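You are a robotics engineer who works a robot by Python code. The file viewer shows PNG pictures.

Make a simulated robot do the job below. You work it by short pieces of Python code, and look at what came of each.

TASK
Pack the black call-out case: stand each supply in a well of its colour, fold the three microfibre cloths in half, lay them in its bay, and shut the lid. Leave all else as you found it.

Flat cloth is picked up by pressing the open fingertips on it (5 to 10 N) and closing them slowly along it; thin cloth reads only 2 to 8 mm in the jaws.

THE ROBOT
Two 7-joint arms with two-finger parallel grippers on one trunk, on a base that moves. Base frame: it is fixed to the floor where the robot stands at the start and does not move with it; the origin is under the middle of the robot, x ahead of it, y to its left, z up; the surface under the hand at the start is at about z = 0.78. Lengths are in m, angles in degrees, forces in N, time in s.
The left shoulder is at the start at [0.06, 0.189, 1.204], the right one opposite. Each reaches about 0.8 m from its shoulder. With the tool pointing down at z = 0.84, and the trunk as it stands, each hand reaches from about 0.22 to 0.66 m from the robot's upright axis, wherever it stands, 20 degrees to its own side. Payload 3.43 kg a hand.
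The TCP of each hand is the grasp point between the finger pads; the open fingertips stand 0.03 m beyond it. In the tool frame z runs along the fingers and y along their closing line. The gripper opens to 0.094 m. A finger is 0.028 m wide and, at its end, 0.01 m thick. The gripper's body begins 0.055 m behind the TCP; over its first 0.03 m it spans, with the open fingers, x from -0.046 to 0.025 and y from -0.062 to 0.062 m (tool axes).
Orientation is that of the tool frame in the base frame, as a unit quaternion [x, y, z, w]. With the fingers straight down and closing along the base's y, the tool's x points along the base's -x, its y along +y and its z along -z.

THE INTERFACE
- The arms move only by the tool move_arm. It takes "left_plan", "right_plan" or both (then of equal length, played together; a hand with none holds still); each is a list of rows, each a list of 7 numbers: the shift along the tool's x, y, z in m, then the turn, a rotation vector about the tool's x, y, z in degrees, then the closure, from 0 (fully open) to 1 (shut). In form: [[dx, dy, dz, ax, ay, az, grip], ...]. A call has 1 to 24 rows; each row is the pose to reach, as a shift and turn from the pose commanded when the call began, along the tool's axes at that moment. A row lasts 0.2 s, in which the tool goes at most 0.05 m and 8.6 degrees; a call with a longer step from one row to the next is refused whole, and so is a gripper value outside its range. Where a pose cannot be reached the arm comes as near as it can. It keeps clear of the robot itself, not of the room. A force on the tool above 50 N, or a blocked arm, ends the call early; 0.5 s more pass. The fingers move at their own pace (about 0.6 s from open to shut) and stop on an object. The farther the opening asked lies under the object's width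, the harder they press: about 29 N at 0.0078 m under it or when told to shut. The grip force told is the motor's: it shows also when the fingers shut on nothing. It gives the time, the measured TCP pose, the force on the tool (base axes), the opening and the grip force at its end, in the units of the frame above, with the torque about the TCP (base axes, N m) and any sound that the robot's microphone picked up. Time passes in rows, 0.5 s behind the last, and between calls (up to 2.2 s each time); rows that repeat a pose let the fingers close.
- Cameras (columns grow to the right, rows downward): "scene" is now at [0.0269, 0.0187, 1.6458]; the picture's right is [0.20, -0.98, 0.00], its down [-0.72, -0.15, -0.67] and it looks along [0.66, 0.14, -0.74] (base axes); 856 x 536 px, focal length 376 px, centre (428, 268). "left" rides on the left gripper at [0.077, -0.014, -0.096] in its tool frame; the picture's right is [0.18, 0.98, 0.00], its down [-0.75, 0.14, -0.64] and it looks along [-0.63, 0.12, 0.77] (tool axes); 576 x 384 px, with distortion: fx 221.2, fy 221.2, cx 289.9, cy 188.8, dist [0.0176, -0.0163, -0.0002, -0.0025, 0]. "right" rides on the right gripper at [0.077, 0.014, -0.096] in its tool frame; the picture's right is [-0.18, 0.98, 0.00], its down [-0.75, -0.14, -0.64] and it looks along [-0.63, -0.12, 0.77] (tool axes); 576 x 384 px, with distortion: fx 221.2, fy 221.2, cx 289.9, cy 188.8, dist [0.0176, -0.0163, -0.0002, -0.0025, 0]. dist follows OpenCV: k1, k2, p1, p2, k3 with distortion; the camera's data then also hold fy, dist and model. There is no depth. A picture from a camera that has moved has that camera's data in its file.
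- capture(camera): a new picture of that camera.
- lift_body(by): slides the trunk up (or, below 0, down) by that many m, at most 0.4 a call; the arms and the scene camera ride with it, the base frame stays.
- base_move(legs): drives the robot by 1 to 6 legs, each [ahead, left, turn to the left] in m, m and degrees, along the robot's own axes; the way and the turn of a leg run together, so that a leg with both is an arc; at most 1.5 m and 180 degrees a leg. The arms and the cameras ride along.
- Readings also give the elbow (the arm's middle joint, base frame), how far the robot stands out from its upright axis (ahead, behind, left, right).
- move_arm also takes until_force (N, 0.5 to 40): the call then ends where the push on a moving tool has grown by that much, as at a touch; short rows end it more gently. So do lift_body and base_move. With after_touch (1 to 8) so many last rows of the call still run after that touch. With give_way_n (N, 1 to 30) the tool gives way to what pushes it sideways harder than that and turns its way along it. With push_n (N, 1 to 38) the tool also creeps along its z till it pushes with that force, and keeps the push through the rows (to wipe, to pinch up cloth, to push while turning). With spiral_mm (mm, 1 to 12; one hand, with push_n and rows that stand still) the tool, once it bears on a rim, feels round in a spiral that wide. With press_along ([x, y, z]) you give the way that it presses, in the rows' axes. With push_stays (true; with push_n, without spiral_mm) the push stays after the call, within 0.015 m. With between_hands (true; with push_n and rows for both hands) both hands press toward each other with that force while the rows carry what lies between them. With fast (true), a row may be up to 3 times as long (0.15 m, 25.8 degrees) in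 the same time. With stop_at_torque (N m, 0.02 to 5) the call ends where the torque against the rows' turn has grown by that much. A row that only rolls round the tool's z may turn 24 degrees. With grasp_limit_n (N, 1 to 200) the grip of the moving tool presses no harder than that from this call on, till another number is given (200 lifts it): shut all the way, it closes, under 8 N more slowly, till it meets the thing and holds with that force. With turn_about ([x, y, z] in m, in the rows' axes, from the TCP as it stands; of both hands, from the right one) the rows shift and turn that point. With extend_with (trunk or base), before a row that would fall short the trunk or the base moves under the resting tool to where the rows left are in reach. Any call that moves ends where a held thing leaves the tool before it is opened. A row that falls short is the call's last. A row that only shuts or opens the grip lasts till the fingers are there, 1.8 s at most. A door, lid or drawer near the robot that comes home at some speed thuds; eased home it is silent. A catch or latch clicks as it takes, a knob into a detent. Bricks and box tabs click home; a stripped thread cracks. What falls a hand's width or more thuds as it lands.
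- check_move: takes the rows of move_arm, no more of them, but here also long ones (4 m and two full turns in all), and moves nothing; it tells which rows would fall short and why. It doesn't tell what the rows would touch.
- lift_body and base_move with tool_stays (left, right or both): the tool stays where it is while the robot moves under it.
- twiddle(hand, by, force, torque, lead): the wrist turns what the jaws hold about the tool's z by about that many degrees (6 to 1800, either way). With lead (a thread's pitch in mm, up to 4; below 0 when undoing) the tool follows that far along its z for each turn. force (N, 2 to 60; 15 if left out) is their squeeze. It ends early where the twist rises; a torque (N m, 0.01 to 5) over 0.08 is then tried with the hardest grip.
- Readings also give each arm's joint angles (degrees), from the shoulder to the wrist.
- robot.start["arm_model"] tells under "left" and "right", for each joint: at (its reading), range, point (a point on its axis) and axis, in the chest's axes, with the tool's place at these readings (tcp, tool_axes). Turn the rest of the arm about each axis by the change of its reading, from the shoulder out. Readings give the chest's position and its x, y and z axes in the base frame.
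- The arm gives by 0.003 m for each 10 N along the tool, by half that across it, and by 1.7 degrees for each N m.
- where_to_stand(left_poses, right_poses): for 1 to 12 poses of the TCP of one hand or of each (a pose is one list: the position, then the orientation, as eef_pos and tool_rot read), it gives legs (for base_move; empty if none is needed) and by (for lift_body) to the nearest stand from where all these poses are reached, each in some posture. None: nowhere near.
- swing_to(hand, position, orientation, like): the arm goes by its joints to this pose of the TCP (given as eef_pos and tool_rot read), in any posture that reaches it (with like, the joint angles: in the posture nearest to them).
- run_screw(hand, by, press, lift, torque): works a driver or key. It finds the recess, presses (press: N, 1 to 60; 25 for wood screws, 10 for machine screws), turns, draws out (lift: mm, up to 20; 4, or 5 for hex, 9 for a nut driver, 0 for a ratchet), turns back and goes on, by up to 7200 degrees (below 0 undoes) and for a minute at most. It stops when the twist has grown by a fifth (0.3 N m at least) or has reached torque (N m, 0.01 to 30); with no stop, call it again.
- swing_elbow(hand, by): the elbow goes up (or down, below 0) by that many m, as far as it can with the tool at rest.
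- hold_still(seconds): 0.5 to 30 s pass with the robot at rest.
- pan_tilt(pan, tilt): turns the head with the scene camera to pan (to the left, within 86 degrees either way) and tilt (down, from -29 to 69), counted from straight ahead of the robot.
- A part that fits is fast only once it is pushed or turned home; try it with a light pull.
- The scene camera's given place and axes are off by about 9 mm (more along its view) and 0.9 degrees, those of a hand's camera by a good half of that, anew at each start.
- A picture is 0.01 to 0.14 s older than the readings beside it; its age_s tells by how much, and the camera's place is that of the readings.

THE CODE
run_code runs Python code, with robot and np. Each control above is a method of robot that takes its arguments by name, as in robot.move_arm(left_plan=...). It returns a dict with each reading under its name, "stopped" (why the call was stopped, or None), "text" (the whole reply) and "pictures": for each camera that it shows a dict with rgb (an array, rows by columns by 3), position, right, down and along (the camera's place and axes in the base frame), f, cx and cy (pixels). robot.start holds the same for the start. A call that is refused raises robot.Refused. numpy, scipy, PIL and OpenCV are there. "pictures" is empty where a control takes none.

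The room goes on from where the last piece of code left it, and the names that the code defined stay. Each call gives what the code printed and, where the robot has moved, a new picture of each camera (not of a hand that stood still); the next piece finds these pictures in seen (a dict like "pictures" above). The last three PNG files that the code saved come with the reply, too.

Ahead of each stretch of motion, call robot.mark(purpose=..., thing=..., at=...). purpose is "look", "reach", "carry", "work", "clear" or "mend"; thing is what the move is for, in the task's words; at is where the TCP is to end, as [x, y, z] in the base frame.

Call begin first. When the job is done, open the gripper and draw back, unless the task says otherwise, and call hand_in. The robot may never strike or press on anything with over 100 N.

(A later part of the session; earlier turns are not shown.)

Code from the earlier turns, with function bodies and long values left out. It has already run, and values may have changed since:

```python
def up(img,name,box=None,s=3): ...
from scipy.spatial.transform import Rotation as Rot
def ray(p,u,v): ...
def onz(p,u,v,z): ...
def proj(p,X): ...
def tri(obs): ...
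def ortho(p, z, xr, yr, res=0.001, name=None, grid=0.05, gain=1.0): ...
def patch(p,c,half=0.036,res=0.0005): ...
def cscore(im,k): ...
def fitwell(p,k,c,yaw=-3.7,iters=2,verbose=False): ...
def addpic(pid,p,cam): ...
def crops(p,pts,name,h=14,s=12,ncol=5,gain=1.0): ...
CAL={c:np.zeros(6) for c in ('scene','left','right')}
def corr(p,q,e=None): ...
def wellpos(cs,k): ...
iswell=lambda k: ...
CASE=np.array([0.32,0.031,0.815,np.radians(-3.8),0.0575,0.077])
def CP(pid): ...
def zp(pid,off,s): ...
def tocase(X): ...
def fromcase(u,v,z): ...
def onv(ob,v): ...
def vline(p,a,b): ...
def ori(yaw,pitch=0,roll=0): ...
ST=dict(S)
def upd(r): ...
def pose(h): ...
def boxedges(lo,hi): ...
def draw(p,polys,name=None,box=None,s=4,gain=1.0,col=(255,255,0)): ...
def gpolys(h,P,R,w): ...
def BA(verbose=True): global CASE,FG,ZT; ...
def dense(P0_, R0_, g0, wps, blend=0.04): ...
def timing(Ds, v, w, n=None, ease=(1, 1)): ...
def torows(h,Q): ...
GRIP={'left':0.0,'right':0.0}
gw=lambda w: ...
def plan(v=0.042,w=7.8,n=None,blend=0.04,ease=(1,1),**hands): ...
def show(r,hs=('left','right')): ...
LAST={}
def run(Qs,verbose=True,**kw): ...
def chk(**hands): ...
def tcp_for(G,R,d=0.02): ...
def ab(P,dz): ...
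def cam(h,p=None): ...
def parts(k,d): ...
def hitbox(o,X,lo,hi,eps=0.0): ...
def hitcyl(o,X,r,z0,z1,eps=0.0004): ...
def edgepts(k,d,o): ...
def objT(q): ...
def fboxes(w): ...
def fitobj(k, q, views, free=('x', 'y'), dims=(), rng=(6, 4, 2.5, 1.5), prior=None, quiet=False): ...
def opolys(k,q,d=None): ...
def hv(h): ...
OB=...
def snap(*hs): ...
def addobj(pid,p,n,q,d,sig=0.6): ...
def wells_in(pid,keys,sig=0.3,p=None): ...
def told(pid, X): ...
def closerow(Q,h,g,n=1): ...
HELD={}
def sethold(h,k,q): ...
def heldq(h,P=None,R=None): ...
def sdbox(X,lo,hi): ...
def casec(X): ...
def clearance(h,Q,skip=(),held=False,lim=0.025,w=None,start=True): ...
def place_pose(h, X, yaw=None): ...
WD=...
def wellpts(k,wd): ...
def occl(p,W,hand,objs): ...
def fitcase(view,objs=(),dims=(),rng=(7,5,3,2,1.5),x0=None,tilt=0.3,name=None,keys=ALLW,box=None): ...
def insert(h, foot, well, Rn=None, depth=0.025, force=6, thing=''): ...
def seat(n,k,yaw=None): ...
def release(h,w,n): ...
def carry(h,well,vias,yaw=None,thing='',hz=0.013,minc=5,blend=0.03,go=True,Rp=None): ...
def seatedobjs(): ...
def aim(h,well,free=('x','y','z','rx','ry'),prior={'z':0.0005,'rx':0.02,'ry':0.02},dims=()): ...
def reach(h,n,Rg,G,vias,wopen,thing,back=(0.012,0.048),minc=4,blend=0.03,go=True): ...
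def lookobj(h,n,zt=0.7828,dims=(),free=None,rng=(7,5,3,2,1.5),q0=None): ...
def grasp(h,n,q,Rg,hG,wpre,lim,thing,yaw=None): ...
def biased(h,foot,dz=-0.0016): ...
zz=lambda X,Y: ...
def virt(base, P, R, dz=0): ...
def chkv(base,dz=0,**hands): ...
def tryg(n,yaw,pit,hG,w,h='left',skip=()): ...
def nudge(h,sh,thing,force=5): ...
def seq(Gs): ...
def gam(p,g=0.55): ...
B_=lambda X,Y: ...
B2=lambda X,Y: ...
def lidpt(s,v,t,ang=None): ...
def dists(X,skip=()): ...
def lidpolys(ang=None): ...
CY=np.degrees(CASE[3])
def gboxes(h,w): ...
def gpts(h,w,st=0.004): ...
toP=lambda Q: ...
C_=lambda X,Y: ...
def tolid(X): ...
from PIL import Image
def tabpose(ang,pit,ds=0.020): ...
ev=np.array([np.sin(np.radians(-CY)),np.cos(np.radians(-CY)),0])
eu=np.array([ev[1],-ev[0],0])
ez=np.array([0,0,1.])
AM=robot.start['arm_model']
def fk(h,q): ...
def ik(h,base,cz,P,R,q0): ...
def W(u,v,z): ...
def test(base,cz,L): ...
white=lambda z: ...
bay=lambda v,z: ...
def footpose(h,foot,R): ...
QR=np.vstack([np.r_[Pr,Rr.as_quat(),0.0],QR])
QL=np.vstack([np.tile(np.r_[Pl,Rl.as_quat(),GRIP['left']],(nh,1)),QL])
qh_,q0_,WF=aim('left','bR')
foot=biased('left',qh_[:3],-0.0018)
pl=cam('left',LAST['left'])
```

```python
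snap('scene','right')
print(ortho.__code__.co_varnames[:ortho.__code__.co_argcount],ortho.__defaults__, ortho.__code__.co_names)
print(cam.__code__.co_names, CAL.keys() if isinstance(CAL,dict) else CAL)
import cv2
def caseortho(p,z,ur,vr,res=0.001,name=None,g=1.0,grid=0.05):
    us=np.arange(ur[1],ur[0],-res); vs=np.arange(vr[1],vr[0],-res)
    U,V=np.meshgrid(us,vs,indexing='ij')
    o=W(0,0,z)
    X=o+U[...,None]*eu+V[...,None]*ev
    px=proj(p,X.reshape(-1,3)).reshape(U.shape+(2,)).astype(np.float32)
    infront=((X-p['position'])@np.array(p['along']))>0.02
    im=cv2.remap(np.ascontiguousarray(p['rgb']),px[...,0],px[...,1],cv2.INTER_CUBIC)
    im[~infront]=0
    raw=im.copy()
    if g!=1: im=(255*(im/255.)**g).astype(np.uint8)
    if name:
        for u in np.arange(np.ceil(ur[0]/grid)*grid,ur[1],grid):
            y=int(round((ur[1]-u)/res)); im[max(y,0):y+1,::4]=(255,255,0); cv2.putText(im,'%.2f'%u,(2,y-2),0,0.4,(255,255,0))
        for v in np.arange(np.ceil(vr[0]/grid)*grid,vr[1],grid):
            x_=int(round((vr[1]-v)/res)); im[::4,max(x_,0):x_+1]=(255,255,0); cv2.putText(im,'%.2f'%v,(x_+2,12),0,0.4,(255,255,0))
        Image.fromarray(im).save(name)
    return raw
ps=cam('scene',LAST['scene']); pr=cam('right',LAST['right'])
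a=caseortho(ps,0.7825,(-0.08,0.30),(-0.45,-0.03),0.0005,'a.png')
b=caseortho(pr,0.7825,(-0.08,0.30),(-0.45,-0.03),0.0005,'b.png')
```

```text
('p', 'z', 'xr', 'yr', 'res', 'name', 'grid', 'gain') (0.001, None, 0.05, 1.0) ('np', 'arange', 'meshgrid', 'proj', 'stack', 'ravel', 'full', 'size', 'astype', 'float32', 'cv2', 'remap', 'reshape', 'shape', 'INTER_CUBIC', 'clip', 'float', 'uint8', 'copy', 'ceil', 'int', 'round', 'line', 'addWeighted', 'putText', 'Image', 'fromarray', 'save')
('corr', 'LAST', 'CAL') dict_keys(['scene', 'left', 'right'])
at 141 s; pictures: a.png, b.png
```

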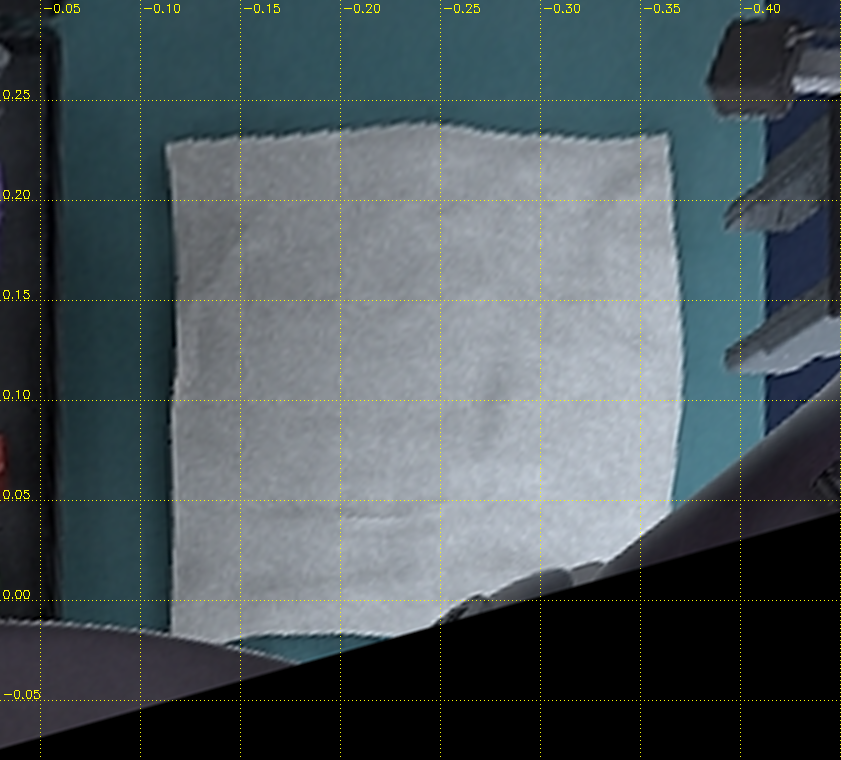

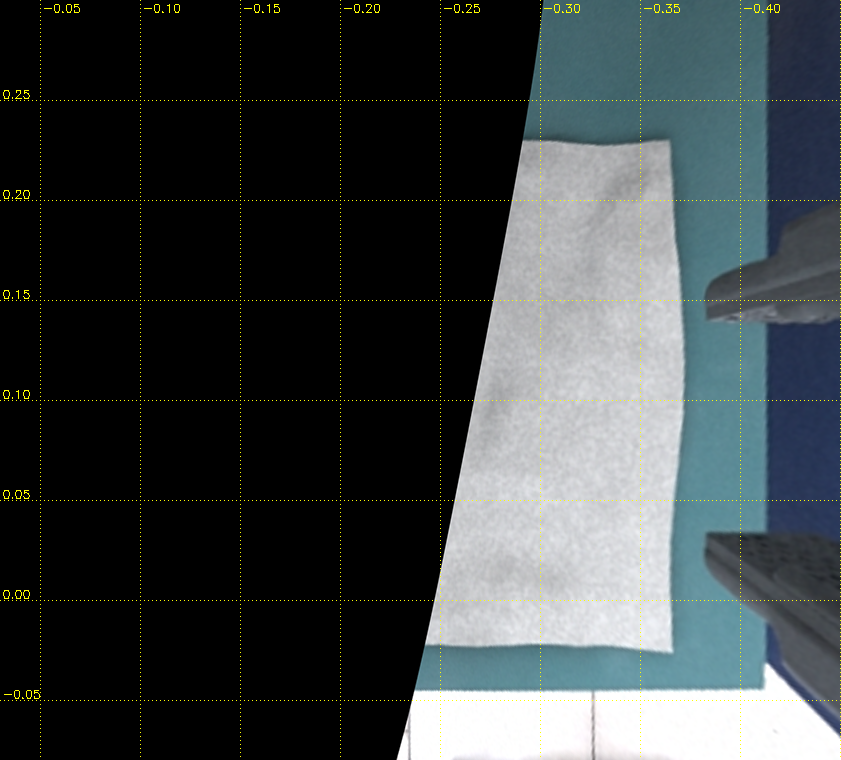

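```python
seat('bR*','b') if False else None
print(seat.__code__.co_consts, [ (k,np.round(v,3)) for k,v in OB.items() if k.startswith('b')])
OB['bR*']=OB['bL*'].copy(); OB['bR*'][:2]=wellpos(CASE,'bR')[:2]
Pl,Rl=pose('left'); Pr,Rr=pose('right')
gO=gw(0.05)
GL=W(0.102,-0.150,0.8215); GR=W(0.102,-0.339,0.8215); RW=ori(CY-90)
g1=gw(0.032)
GRIP['left']=g1
wl=[(Pl+Rl.apply([0,0,-0.02])+ez*0.025,Rl,g1),(W(0.15,-0.04,0.945),ori(-68,22),g1),(GL+ez*0.075,RW,gO),(GL,RW,gO)]
QL=plan(left=wl,v=0.04)['left']
QL=np.vstack([np.r_[Pl,Rl.as_quat(),g1],QL])
n=len(QL)
QR=plan(right=[(GR,RW,gO)],n=6)['right']
QR=np.vstack([np.tile(np.r_[Pr,Rr.as_quat(),GRIP['right']],(n-len(QR),1)),QR])
for i in range(n): print(i,np.round(tocase(QL[i,:3]),3),round(QL[i,7],2),np.round(tocase(QR[i,:3]),3),round(QR[i,7],2))
clearance('left',QL); clearance('right',QR)
print(chk(left=toP(QL),right=toP(QR)))
GRIP['left']=1.0
```

```text
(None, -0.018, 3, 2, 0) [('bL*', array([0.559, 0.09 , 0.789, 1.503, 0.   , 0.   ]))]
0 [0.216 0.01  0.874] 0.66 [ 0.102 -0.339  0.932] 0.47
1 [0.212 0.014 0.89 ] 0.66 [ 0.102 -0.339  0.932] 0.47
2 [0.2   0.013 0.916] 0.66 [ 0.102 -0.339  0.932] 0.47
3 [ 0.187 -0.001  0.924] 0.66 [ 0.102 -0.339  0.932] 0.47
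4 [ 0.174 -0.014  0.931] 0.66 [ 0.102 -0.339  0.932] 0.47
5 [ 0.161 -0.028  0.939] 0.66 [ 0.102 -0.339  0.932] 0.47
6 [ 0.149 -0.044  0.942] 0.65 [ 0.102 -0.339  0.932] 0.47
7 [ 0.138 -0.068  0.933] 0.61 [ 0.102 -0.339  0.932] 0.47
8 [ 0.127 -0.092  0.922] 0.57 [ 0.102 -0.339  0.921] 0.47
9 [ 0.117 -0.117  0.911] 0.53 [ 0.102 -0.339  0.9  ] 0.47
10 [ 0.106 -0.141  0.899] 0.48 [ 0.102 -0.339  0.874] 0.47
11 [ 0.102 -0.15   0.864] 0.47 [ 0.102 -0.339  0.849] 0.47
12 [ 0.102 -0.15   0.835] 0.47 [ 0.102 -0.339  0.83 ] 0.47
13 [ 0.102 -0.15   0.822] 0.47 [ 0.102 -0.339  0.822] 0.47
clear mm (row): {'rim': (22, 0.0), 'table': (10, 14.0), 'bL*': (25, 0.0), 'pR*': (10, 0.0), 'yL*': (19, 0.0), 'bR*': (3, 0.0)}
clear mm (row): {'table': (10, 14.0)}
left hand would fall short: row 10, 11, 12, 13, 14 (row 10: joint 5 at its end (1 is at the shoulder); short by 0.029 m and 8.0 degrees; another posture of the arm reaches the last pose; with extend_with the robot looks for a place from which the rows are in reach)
at 141 s; pictures: scene
```

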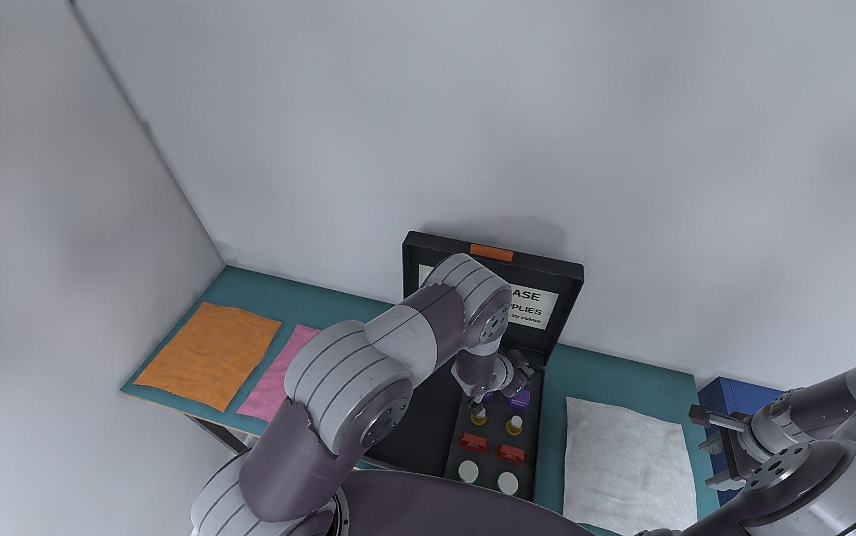

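```python
def shoulder(h):
    c=np.array(ST['chest position']); Ax=np.array(ST['chest axes'])
    return c+np.array(AM[h]['point'][1])@Ax
def inplane(h,P,yaw,p,dphi=0):
    d=np.array(P)-shoulder(h); phi=np.degrees(np.arctan2(d[1],d[0]))+dphi
    return ori(phi,p)*ori(phi,0).inv()*ori(yaw,0)
print(shoulder('left'))
GRIP['left']=g1
A1=Pl+Rl.apply([0,0,-0.02])+ez*0.025
A2_=W(0.175,-0.015,0.935); A3=W(0.15,-0.05,0.945); A4=W(0.125,-0.10,0.925)
wl=[(A1,inplane('left',A1,-47,43,-4),g1),(A2_,inplane('left',A2_,-56,31),g1),(A3,inplane('left',A3,-68,20),g1),(A4,inplane('left',A4,-82,9),gO),(GL+ez*0.07,RW,gO),(GL,RW,gO)]
QL=plan(left=wl,v=0.04)['left']
QL=np.vstack([np.r_[Pl,Rl.as_quat(),g1],QL])
n=len(QL)
QR=plan(right=[(GR,RW,gO)],n=6)['right']
QR=np.vstack([np.tile(np.r_[Pr,Rr.as_quat(),GRIP['right']],(n-len(QR),1)),QR])
print(n)
clearance('left',QL)
print(chk(left=toP(QL),right=toP(QR)))
GRIP['left']=1.0
```

```text
[0.1518 0.3127 1.2061]
14
clear mm (row): {'rim': (22, 0.0), 'table': (10, 14.0), 'bL*': (25, 0.0), 'pR*': (10, 0.0), 'yL*': (19, 0.0), 'bR*': (3, 0.0)}
every row is in reach
at 141 s; pictures: scene
```

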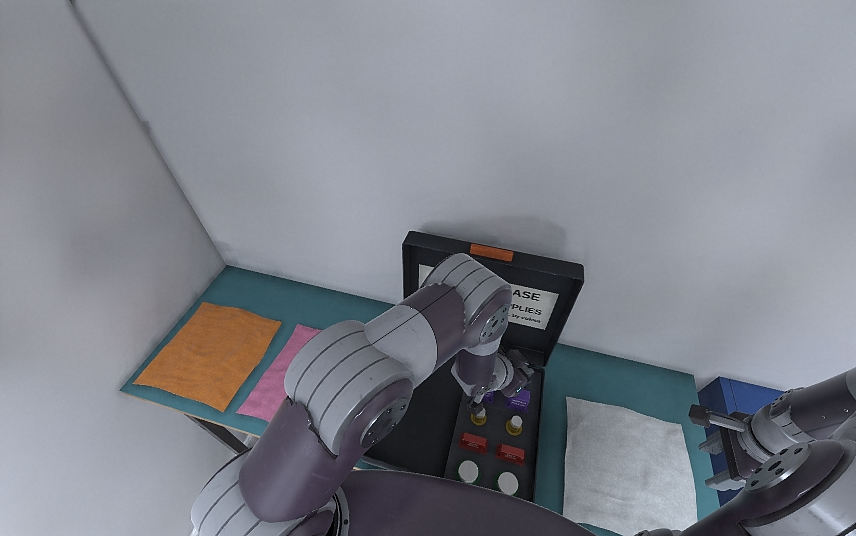

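```python
release('left',0.032,'blue supply (screen cleaner bottle)')
Pl,Rl=pose('left'); Pr,Rr=pose('right')
QL=plan(left=wl,v=0.04)['left']; n=len(QL)
QR=plan(right=[(GR,RW,gO)],n=6)['right']
QR=np.vstack([np.tile(np.r_[Pr,Rr.as_quat(),GRIP['right']],(n-len(QR),1)),QR])
c=chk(left=toP(QL),right=toP(QR)); print(c)
if 'every row' in str(c):
    robot.mark(purpose='reach',thing='white microfibre cloth',at=GL.tolist())
    r=run({'left':QL,'right':QR},grasp_limit_n=200)
    print(tocase(pose('left')[0]),tocase(pose('right')[0]))
```

```text
open 0.0317 [0.2, -0.1, 0.7]
every row is in reach
t 144.5 stopped: None
left [0.4164, -0.1286, 0.8217] [0.729, 0.685, 0.0, 0.0] F [0.0, -0.1, 0.3] w 0.0509 gf 0.0 q [-59.2, 77.5, 9.4, 53.5, 0.0, 39.5, -34.5]
right [0.4019, -0.3173, 0.8218] [0.732, 0.682, 0.001, 0.001] F [0.0, -0.3, 0.3] w 0.0499 gf 0.1 q [45.5, 48.2, 36.7, 86.6, 0.2, 8.2, 48.4]
  > left joints allow a turn about the tool's z of: [130.0, -200.0]
  > right joints allow a turn about the tool's z of: [120.0, -220.0]
  err mm [ 1.1 -0.2  0.2] deg [0.   0.   0.32] chest z 1.2055
  err mm [-0.6 -0.3  0.3] deg [-0.01 -0.16 -0.16] chest z 1.2055
[ 0.1031 -0.1501  0.8217] [ 0.1014 -0.3394  0.8218]
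at 144 s; pictures: scene, right, left
```

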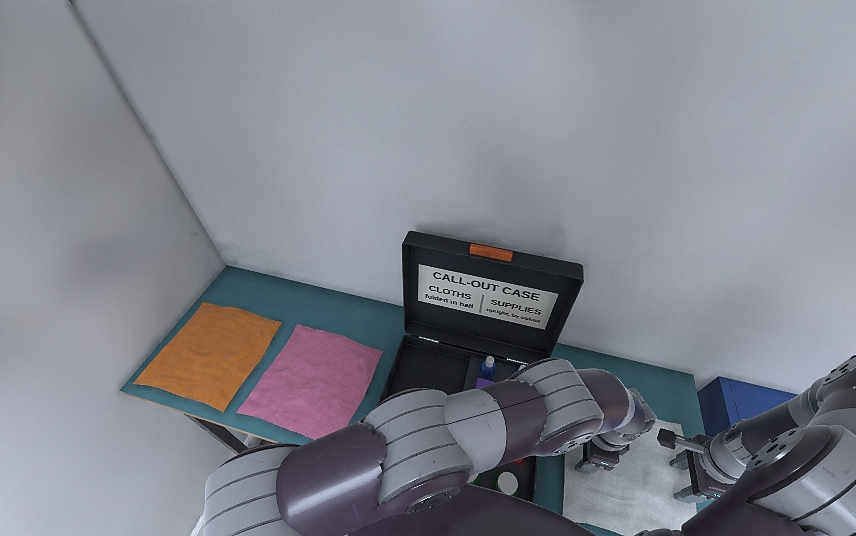

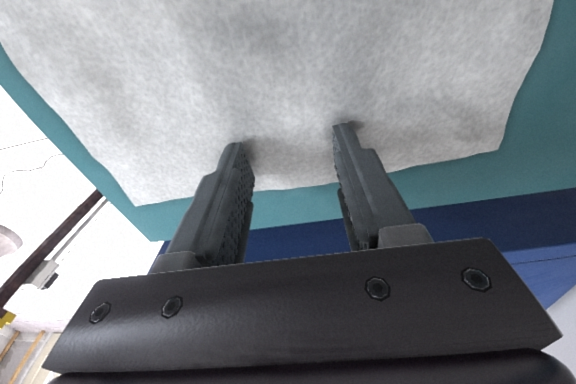

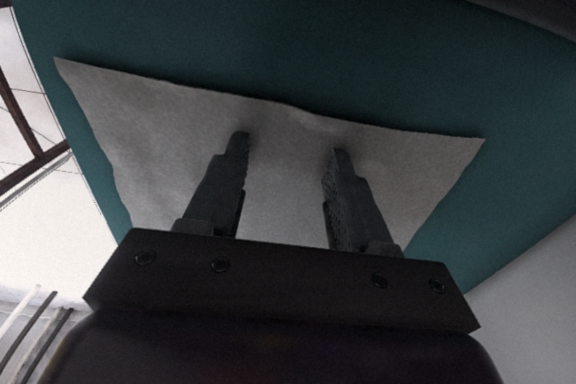

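```python
snap('scene','left','right')
ps=cam('scene',LAST['scene']); pr=cam('right',LAST['right']); pl=cam('left',LAST['left'])
PSC=ps
a=caseortho(pl,0.784,(-0.06,0.27),(-0.30,-0.06),0.0005,'a.png',g=0.6)
b=caseortho(pr,0.784,(-0.06,0.27),(-0.42,-0.22),0.0005,'b.png')
Image.fromarray(np.hstack([np.array(Image.open('a.png')),np.array(Image.open('b.png'))])).save('a.png')
c=caseortho(ps,0.784,(-0.08,0.30),(0.28,0.96),0.0005,'b.png')
```

```text
at 144 s; pictures: a.png, b.png
```

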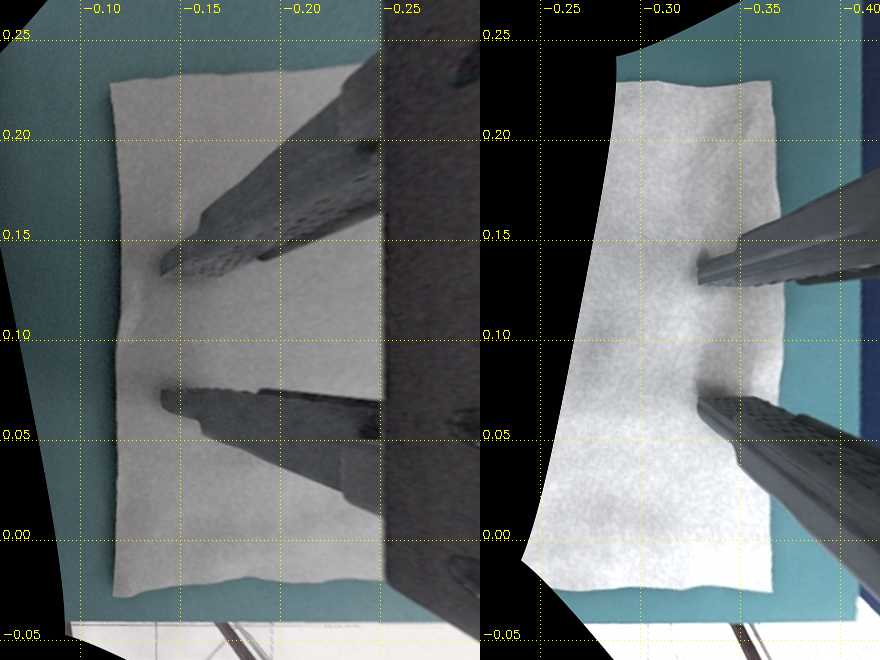

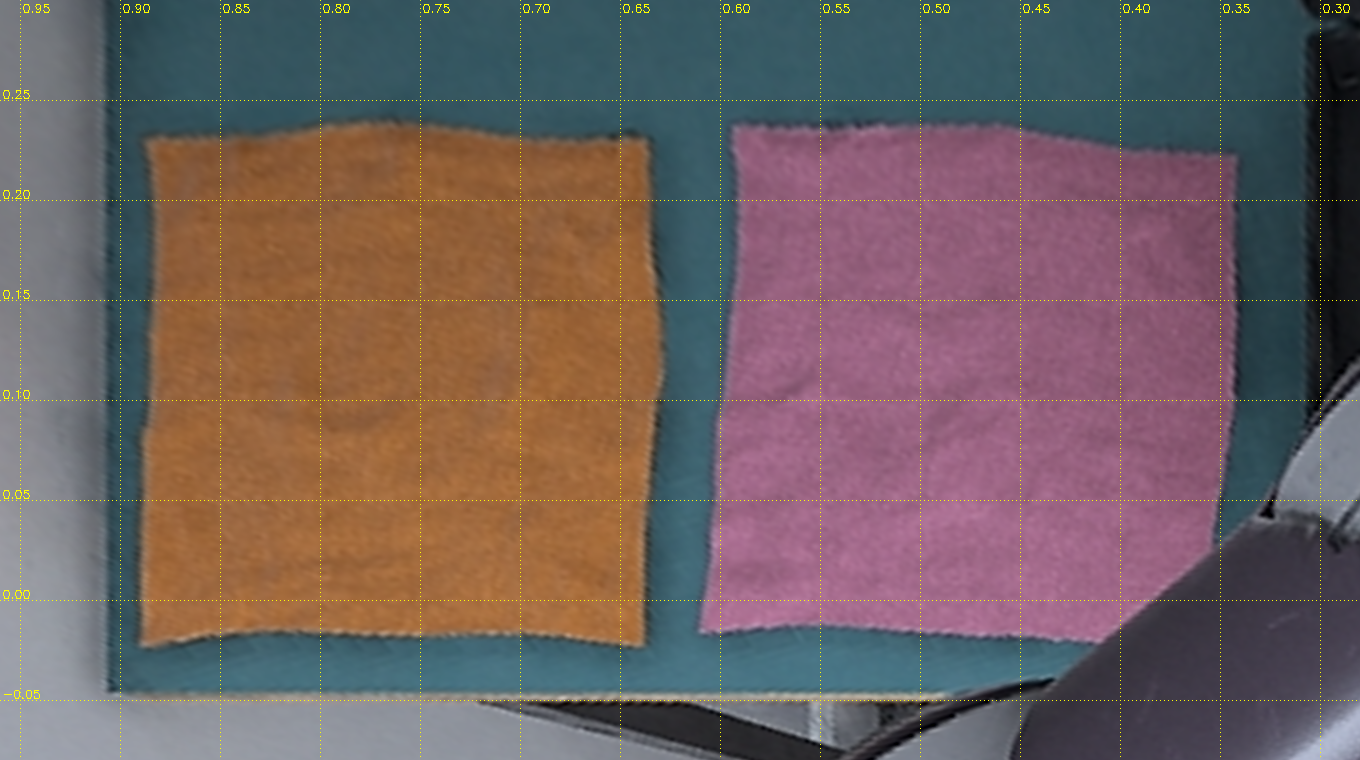

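```python
def pinch(thing,g0,npress=6,nclose=8,F=7):
    gs=[g0]*npress+list(np.linspace(g0,1.0,nclose+1)[1:])+[1.0]
    rows=[[0,0,0,0,0,0,float(g)] for g in gs]
    P=pose('left')[0]
    robot.mark(purpose='reach',thing=thing,at=[float(P[0]),float(P[1]),0.813])
    r=robot.move_arm(left_plan=rows,right_plan=rows,push_n=F)
    GRIP['left']=GRIP['right']=1.0
    upd(r); show(r)
    return r
r=pinch('white microfibre cloth',gO)
print(r['text'])
```

```text
t 152.7 stopped: None
left [0.4162, -0.1296, 0.8122] [0.73, 0.684, 0.001, 0.002] F [-1.7, -0.9, 7.1] w 0.0024 gf 28.8 q [-59.3, 79.6, 9.0, 51.5, -0.2, 39.5, -34.3]
right [0.4029, -0.3172, 0.8118] [0.73, 0.684, 0.002, 0.003] F [1.1, 1.1, 5.4] w 0.0058 gf 3.0 q [45.5, 50.3, 36.7, 84.9, 1.2, 7.7, 47.1]
  > left joints allow a turn about the tool's z of: [130.0, -200.0]
  > right joints allow a turn about the tool's z of: [120.0, -220.0]
time_s: 152.7
left_eef_pos: [0.4162, -0.1296, 0.8122]
left_tool_rot: [0.73, 0.684, 0.001, 0.002]
left_wrist_force: [-1.7, -0.9, 7.1]
left_mean force: [-0.9, -0.71, 6.29]
left_ft_torque: [0.0, 0.06, 0.01]
left_grip_width: 0.0024
left_grasp_force: 28.8
left_joint angles: [-59.3, 79.6, 9.0, 51.5, -0.2, 39.5, -34.3]
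left_elbow: [0.3122, 0.0439, 1.203]
right_eef_pos: [0.4029, -0.3172, 0.8118]
right_tool_rot: [0.73, 0.684, 0.002, 0.003]
right_wrist_force: [1.1, 1.1, 5.4]
right_mean force: [0.6, 0.52, 6.07]
right_ft_torque: [0.05, -0.06, 0.01]
right_grip_width: 0.0058
right_grasp_force: 3.0
right_joint angles: [45.5, 50.3, 36.7, 84.9, 1.2, 7.7, 47.1]
right_elbow: [0.35, -0.2639, 1.281]
left joints allow a turn about the tool's z of: [130.0, -200.0]
right joints allow a turn about the tool's z of: [120.0, -220.0]
trunk travel left (down, up): [-0.778, 0.212]
robot x, y, heading: [0.0888, 0.1251, 0.3]
stands out: [0.37, 0.26, 0.28, 0.49]
chest position: [0.0916, 0.1244, 1.2055]
chest axes: [[1.0, 0.0023, -0.0004], [-0.0023, 1.0, 0.0014], [0.0004, -0.0014, 1.0]]
head pan, tilt: [11.8, 47.7]
at 153 s; pictures: scene, right, left
```

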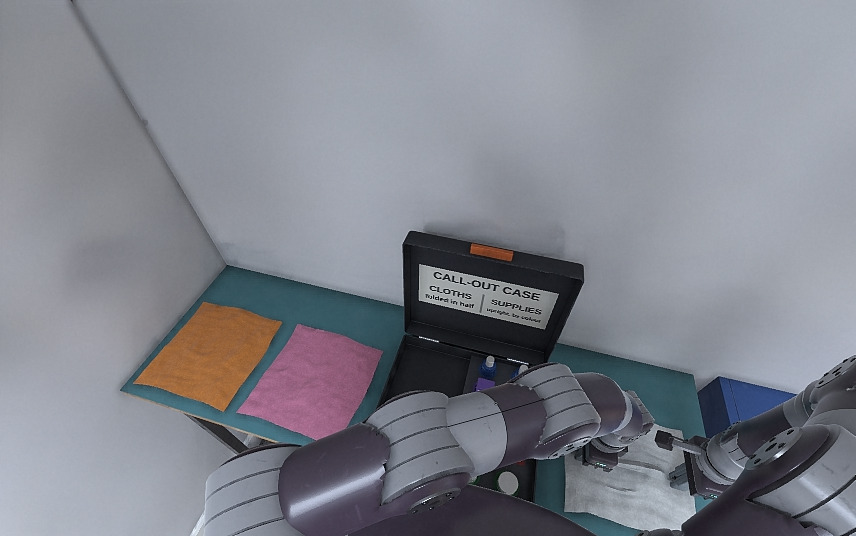

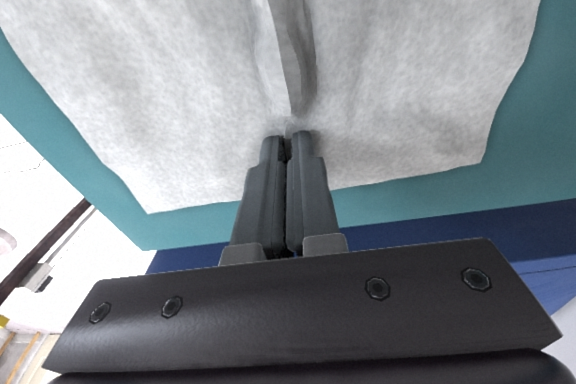

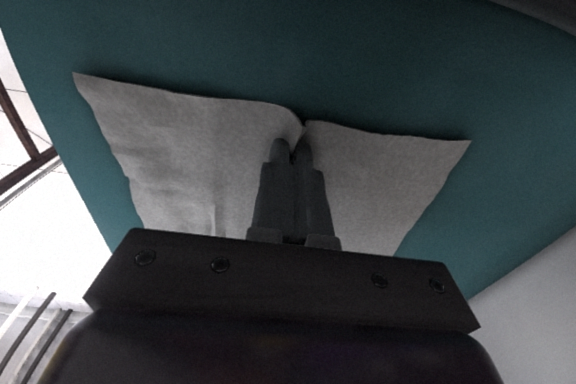

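```python
snap('scene','left','right')
print({k:ST[k] for k in ['left_grip_width','left_grasp_force','right_grip_width','right_grasp_force','left_wrist_force','right_wrist_force','time_s']})
ps=cam('scene',LAST['scene']); pr=cam('right',LAST['right']); pl=cam('left',LAST['left'])
draw(pr,[],'a.png',(190,0,390,220),5,1.0)
draw(pl,[],'b.png',(190,60,390,240),5,2.0)
c=caseortho(ps,0.784,(-0.08,0.30),(-0.45,-0.03),0.0005,'c.png')
```

```text
{'left_grip_width': 0.0024, 'left_grasp_force': 28.8, 'right_grip_width': 0.0058, 'right_grasp_force': 3.0, 'left_wrist_force': [-1.7, -0.9, 7.1], 'right_wrist_force': [1.1, 1.1, 5.4], 'time_s': 152.7}
at 153 s; pictures: a.png, b.png, c.png
```

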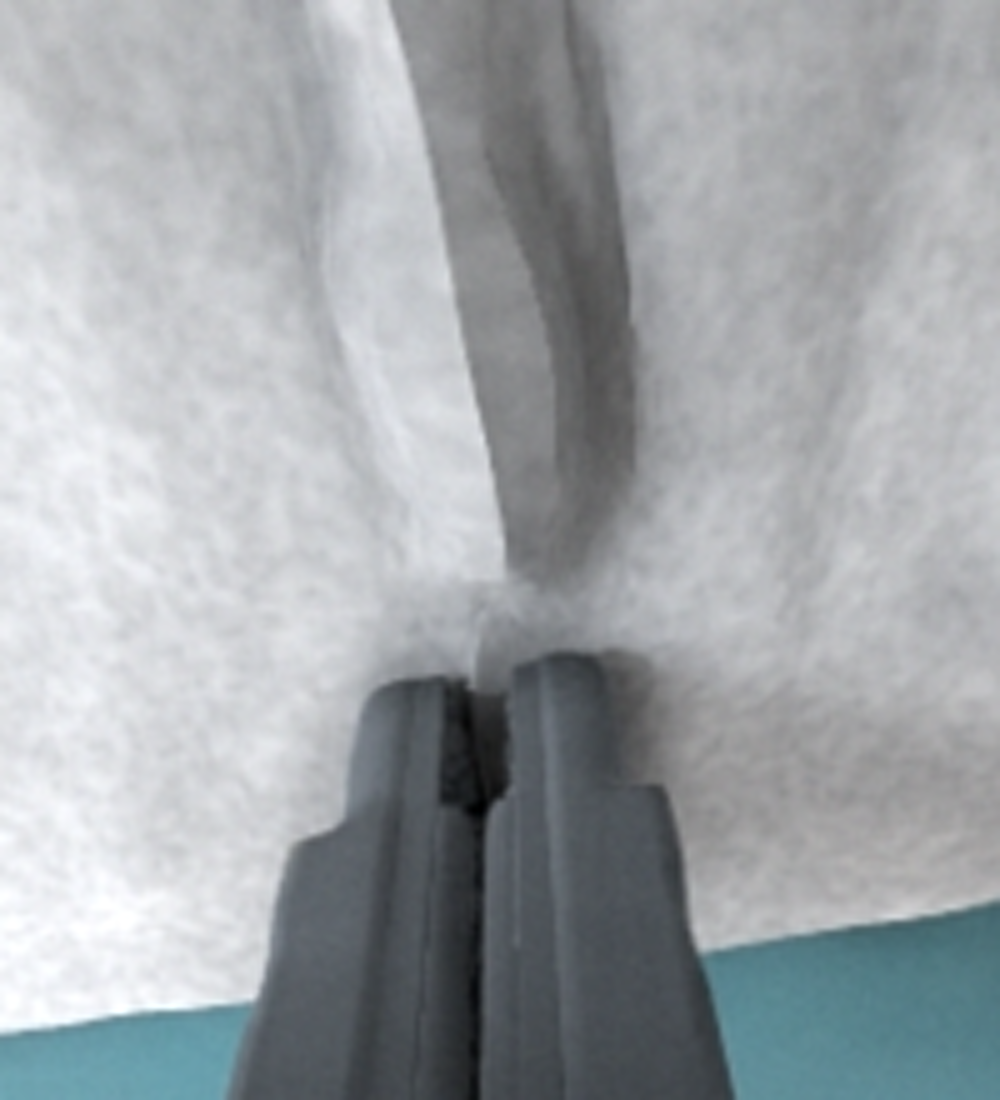

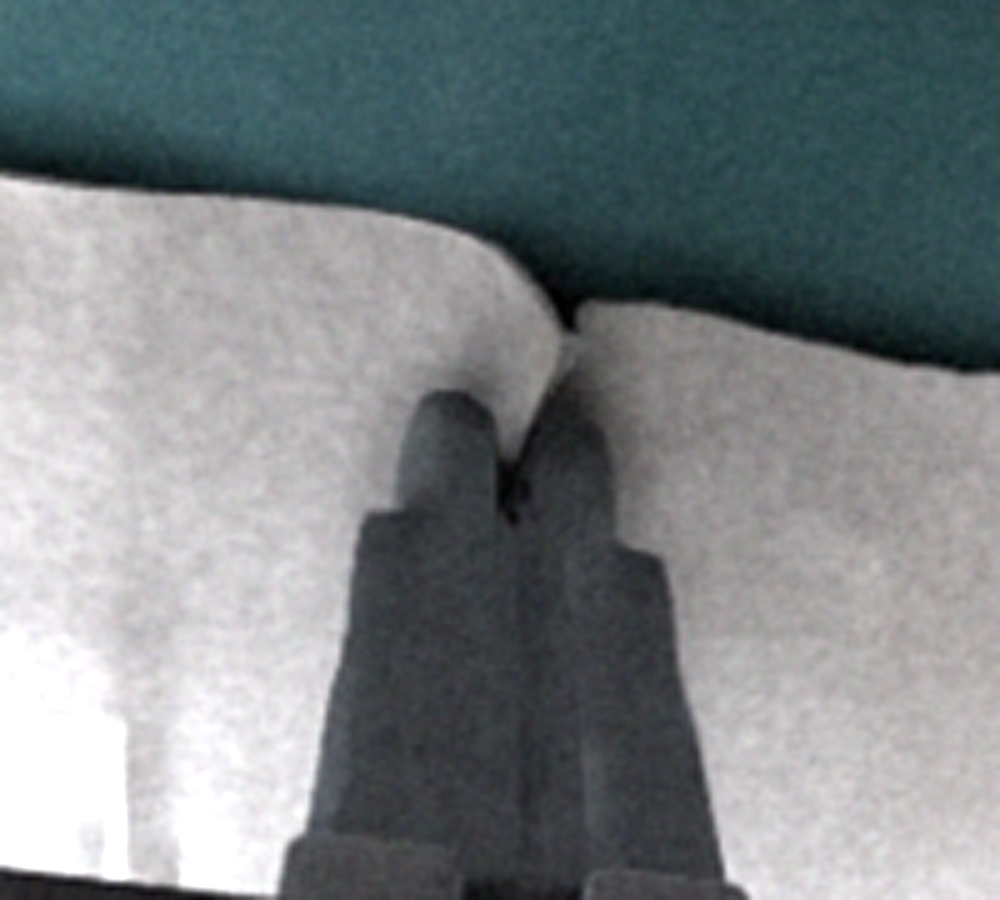

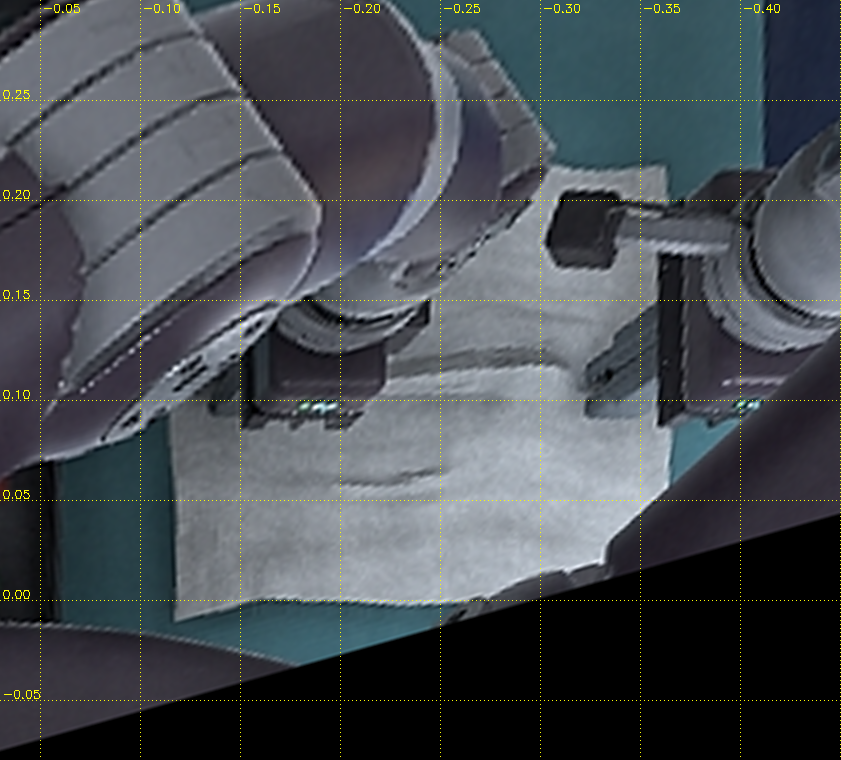

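```python
c=robot.capture(camera='right'); print(c['text']); print([k for k in c])
c=robot.hold_still(seconds=0.5); upd(c); show(c)
```

```text
taken
['stopped', 'text', 'taken', 'pictures']
t 153.2 stopped: None
left [0.4162, -0.1296, 0.8122] [0.73, 0.684, 0.001, 0.002] F [-1.7, -1.0, 6.8] w 0.0024 gf 29.6 q [-59.3, 79.6, 9.0, 51.6, -0.2, 39.5, -34.3]
right [0.4029, -0.3172, 0.8117] [0.73, 0.684, 0.002, 0.003] F [1.2, 0.9, 5.8] w 0.0058 gf 2.9 q [45.5, 50.3, 36.7, 84.9, 1.1, 7.7, 47.1]
at 153 s; pictures: scene
```

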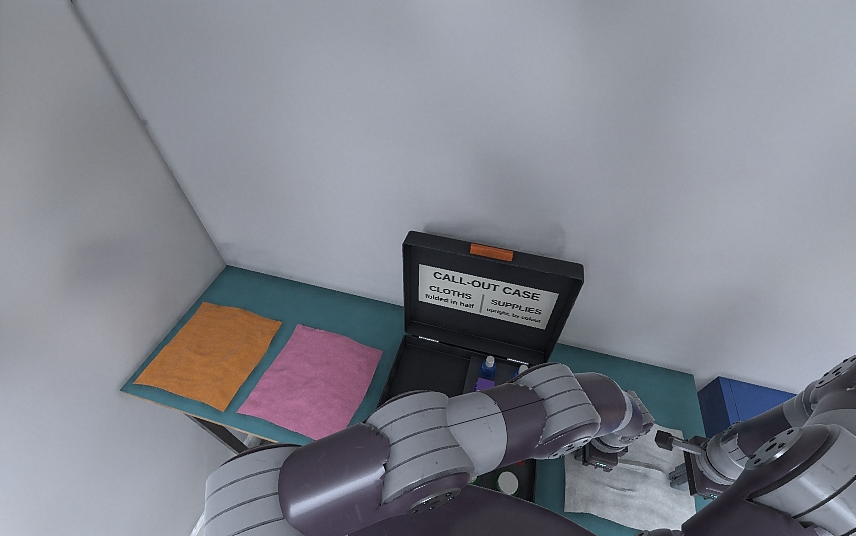

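```python
r=robot.move_arm(right_plan=[[0,0,0,0,0,0,1.0]],grasp_limit_n=200); upd(r); show(r)
snap('right'); pr=cam('right',LAST['right'])
draw(pr,[],'a.png',(190,0,390,220),5,1.0)
```

```text
t 153.5 stopped: None
left [0.4162, -0.1296, 0.8122] [0.73, 0.684, 0.001, 0.002] F [-1.9, -1.0, 6.9] w 0.0024 gf 28.8 q [-59.3, 79.6, 9.0, 51.6, -0.2, 39.5, -34.3]
right [0.4029, -0.3172, 0.8117] [0.73, 0.684, 0.002, 0.003] F [1.1, 0.8, 5.6] w 0.0058 gf 2.8 q [45.5, 50.3, 36.7, 84.9, 1.1, 7.7, 47.1]
  > right joints allow a turn about the tool's z of: [120.0, -220.0]
at 154 s; pictures: scene, a.png
```

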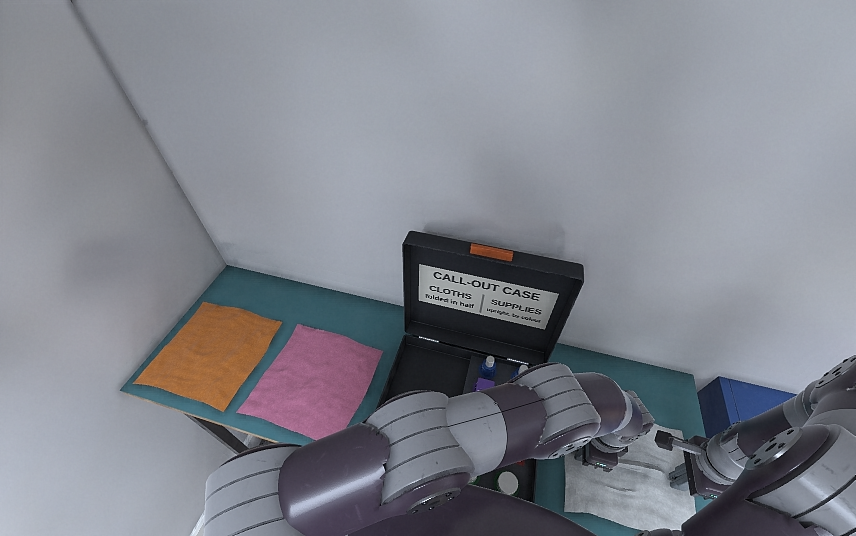

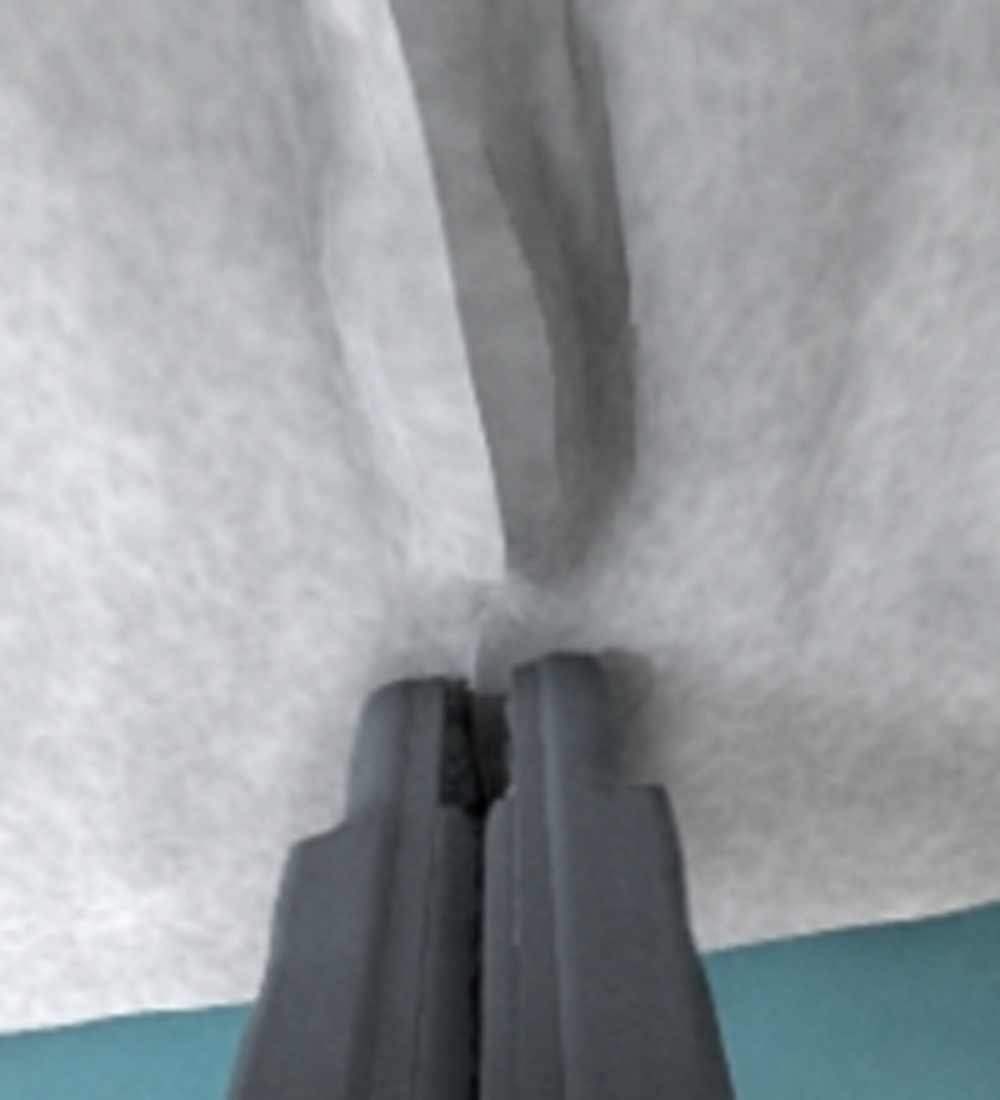

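```python
robot.mark(purpose='mend',thing='white microfibre cloth (right pinch did not shut fully)',at=pose('right')[0].tolist())
r=robot.move_arm(right_plan=[[0,0,0,0,0,0,gw(0.013)],[0,0,0,0,0,0,1.0]]); upd(r); show(r)
snap('right'); pr=cam('right',LAST['right'])
draw(pr,[],'a.png',(190,0,390,220),5,1.0)
```

```text
t 164.6 stopped: None
left [0.4162, -0.1296, 0.8122] [0.73, 0.684, 0.001, 0.002] F [-1.5, -0.4, 7.3] w 0.0024 gf 29.0 q [-59.3, 79.6, 9.0, 51.6, -0.2, 39.4, -34.3]
right [0.403, -0.3164, 0.8124] [0.729, 0.684, 0.001, 0.001] F [-1.1, 0.0, 2.1] w 0.0026 gf 13.3 q [45.3, 50.3, 36.6, 85.0, 0.5, 7.9, 48.0]
  > right joints allow a turn about the tool's z of: [120.0, -220.0]
at 165 s; pictures: scene, right, a.png
```

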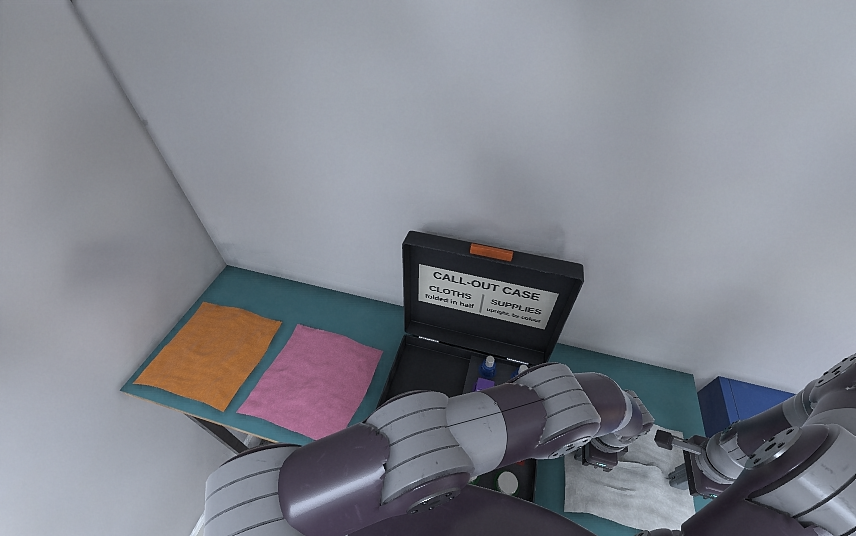

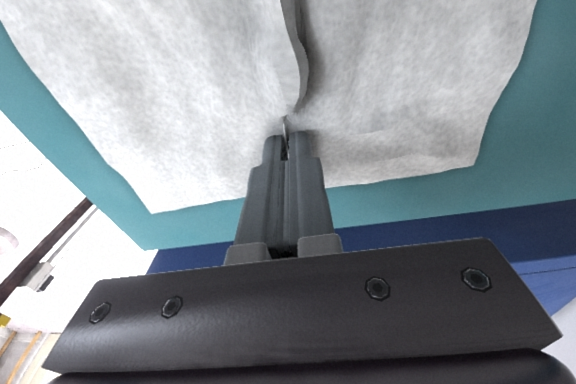

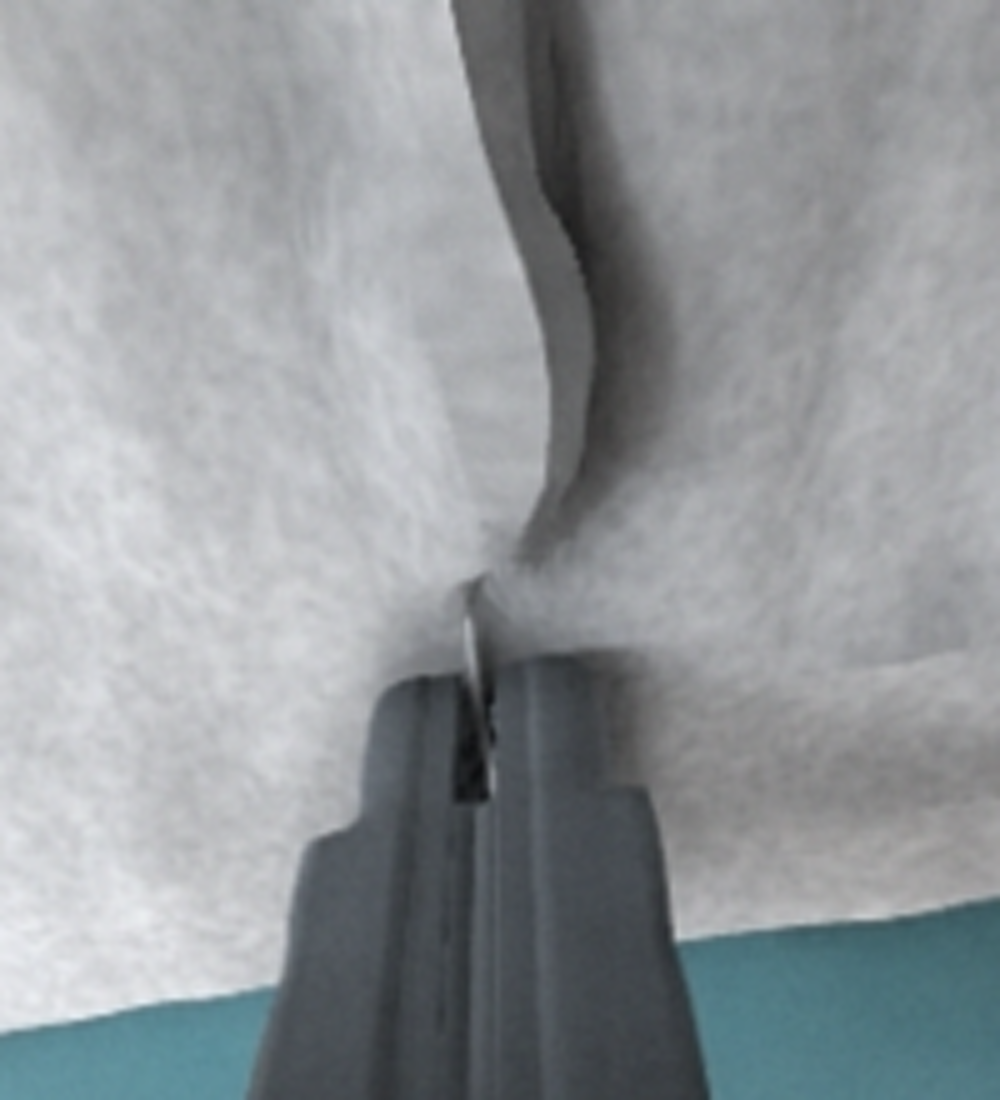

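```python
SP=0.1873
def pairpose(C,yaw,tilt=0):
    # tilt>0: wrists lean toward tool +y, tips trail toward -y
    R=ori(yaw)*Rot.from_euler('x',tilt,degrees=True)
    ex=R.apply([1,0,0])
    return (np.array(C)+ex*SP/2,R),(np.array(C)-ex*SP/2,R)
def pairplan(wps,g=None,**kw):
    # wps: (C,yaw,tilt[,g]); right hand planned, left follows rigidly
    L=[]
    for w_ in wps:
        (pl_,_),(pr_,R_)=pairpose(*w_[:3]); L.append((pr_,R_,w_[3] if len(w_)>3 else g))
    QR=plan(right=L,**kw)['right']; QL=QR.copy()
    Pl,Rl=pose('left');Pr,Rr=pose('right')
    d0=Pl-(Pr+Rr.apply([SP,0,0]))
    n=len(QR)
    for i in range(n):
        QL[i,:3]=QR[i,:3]+Rot.from_quat(QR[i,3:7]).apply([SP,0,0])+d0*max(0,1-(i+1)/4)
    return {'left':QL,'right':QR}
def steps(Q):
    for h in Q:
        P=np.vstack([pose(h)[0],Q[h][:,:3]]); print(h,len(Q[h]),np.round(np.linalg.norm(np.diff(P,axis=0),axis=1).max(),4))
print('tilt test',pairpose([0,0,0],0,20)[0][1].apply([0,0,1]))
def b2w(base,rel): return np.r_[np.array(base[:2])+Rot.from_euler('z',base[2],degrees=True).apply([rel[0],rel[1],0])[:2],rel[2]]
def w2b(base,P): return np.r_[Rot.from_euler('z',-base[2],degrees=True).apply([P[0]-base[0],P[1]-base[1],0])[:2],P[2]]
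B0=ST['robot x, y, heading']; BB=(0.03,0.03,40)
Cb=W(0.075,0.10,1.025)
C1=b2w(B0,w2b(BB,Cb)); y1=CY-BB[2]+B0[2]
print(C1,y1)
C0=(pose('left')[0]+pose('right')[0])/2; y0=CY-90
Q1=pairplan([(C0+ez*0.11,y0,0),(C0+ez*0.185+[0,0.03,0],y0+8,0),(C1,y1,0)],v=0.028,w=6,blend=0.05)
steps(Q1)
print(chk(left=toP(Q1['left']),right=toP(Q1['right'])))
seqp=[pairpose(Cb,CY),pairpose(W(0.113,0.125,0.94),CY),pairpose(W(0.113,0.19,0.88),CY,10),pairpose(W(0.113,0.26,0.825),CY,20),pairpose(W(0.113,0.29,0.90),CY,10)]
print(chkv(BB,0,left=[s[0] for s in seqp],right=[s[1] for s in seqp]))
for s in seqp: test(BB,1.205,[('', 'left',)+s[0],('', 'right',)+s[1]])
```

```text
tilt test [ 0.     -0.342  -0.9397]
[ 0.4369 -0.0433  1.025 ] -43.586570701140595
left 16 0.0269
right 16 0.0269
every row is in reach
right hand would fall short: row 4, 5 (row 4: joint 6 at its end (1 is at the shoulder); short by 0.027 m and 3.0 degrees; no clear posture reaches the last pose from here; it does with the base 0.1 m ahead and 0.0 to the left; it does with the tool turned by [11.0, -10.0, 0.0] degrees about the base axes; with extend_with the robot looks for a place from which the rows are in reach)
    left [-54.  31.   6. 114.   0.  29.  10.] err 0.0 0.0 margin 26
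    right [  8.  28.   9. 115.  -0.  28.  36.] err 0.0 0.0 margin 27
    left [-49.  47.   7. 103.   0.  23.   5.] err 0.0 0.0 margin 32
    right [  8.  47.   7. 104.  -0.  23.  36.] err 0.0 0.0 margin 32
    left [-35.  57.   8.  98.  28.  21. -36.] err 0.0 0.0 margin 34
    right [ -2.  66.   0.  84. -12.  37.  56.] err 0.0 0.0 margin 18
    left [-21.  72.   3.  86.  37.  32. -56.] err 0.0 0.0 margin 23
    right [ -9.  91. -12.  59. -14.  55.  62.] err 5.3 3.9 margin 0
    left [-22.  58.   4.  95.  19.  29. -40.] err 0.0 0.0 margin 26
    right [ -9.  80. -12.  65.  -7.  55.  58.] err 0.9 0.7 margin 0
at 165 s; pictures: scene
```

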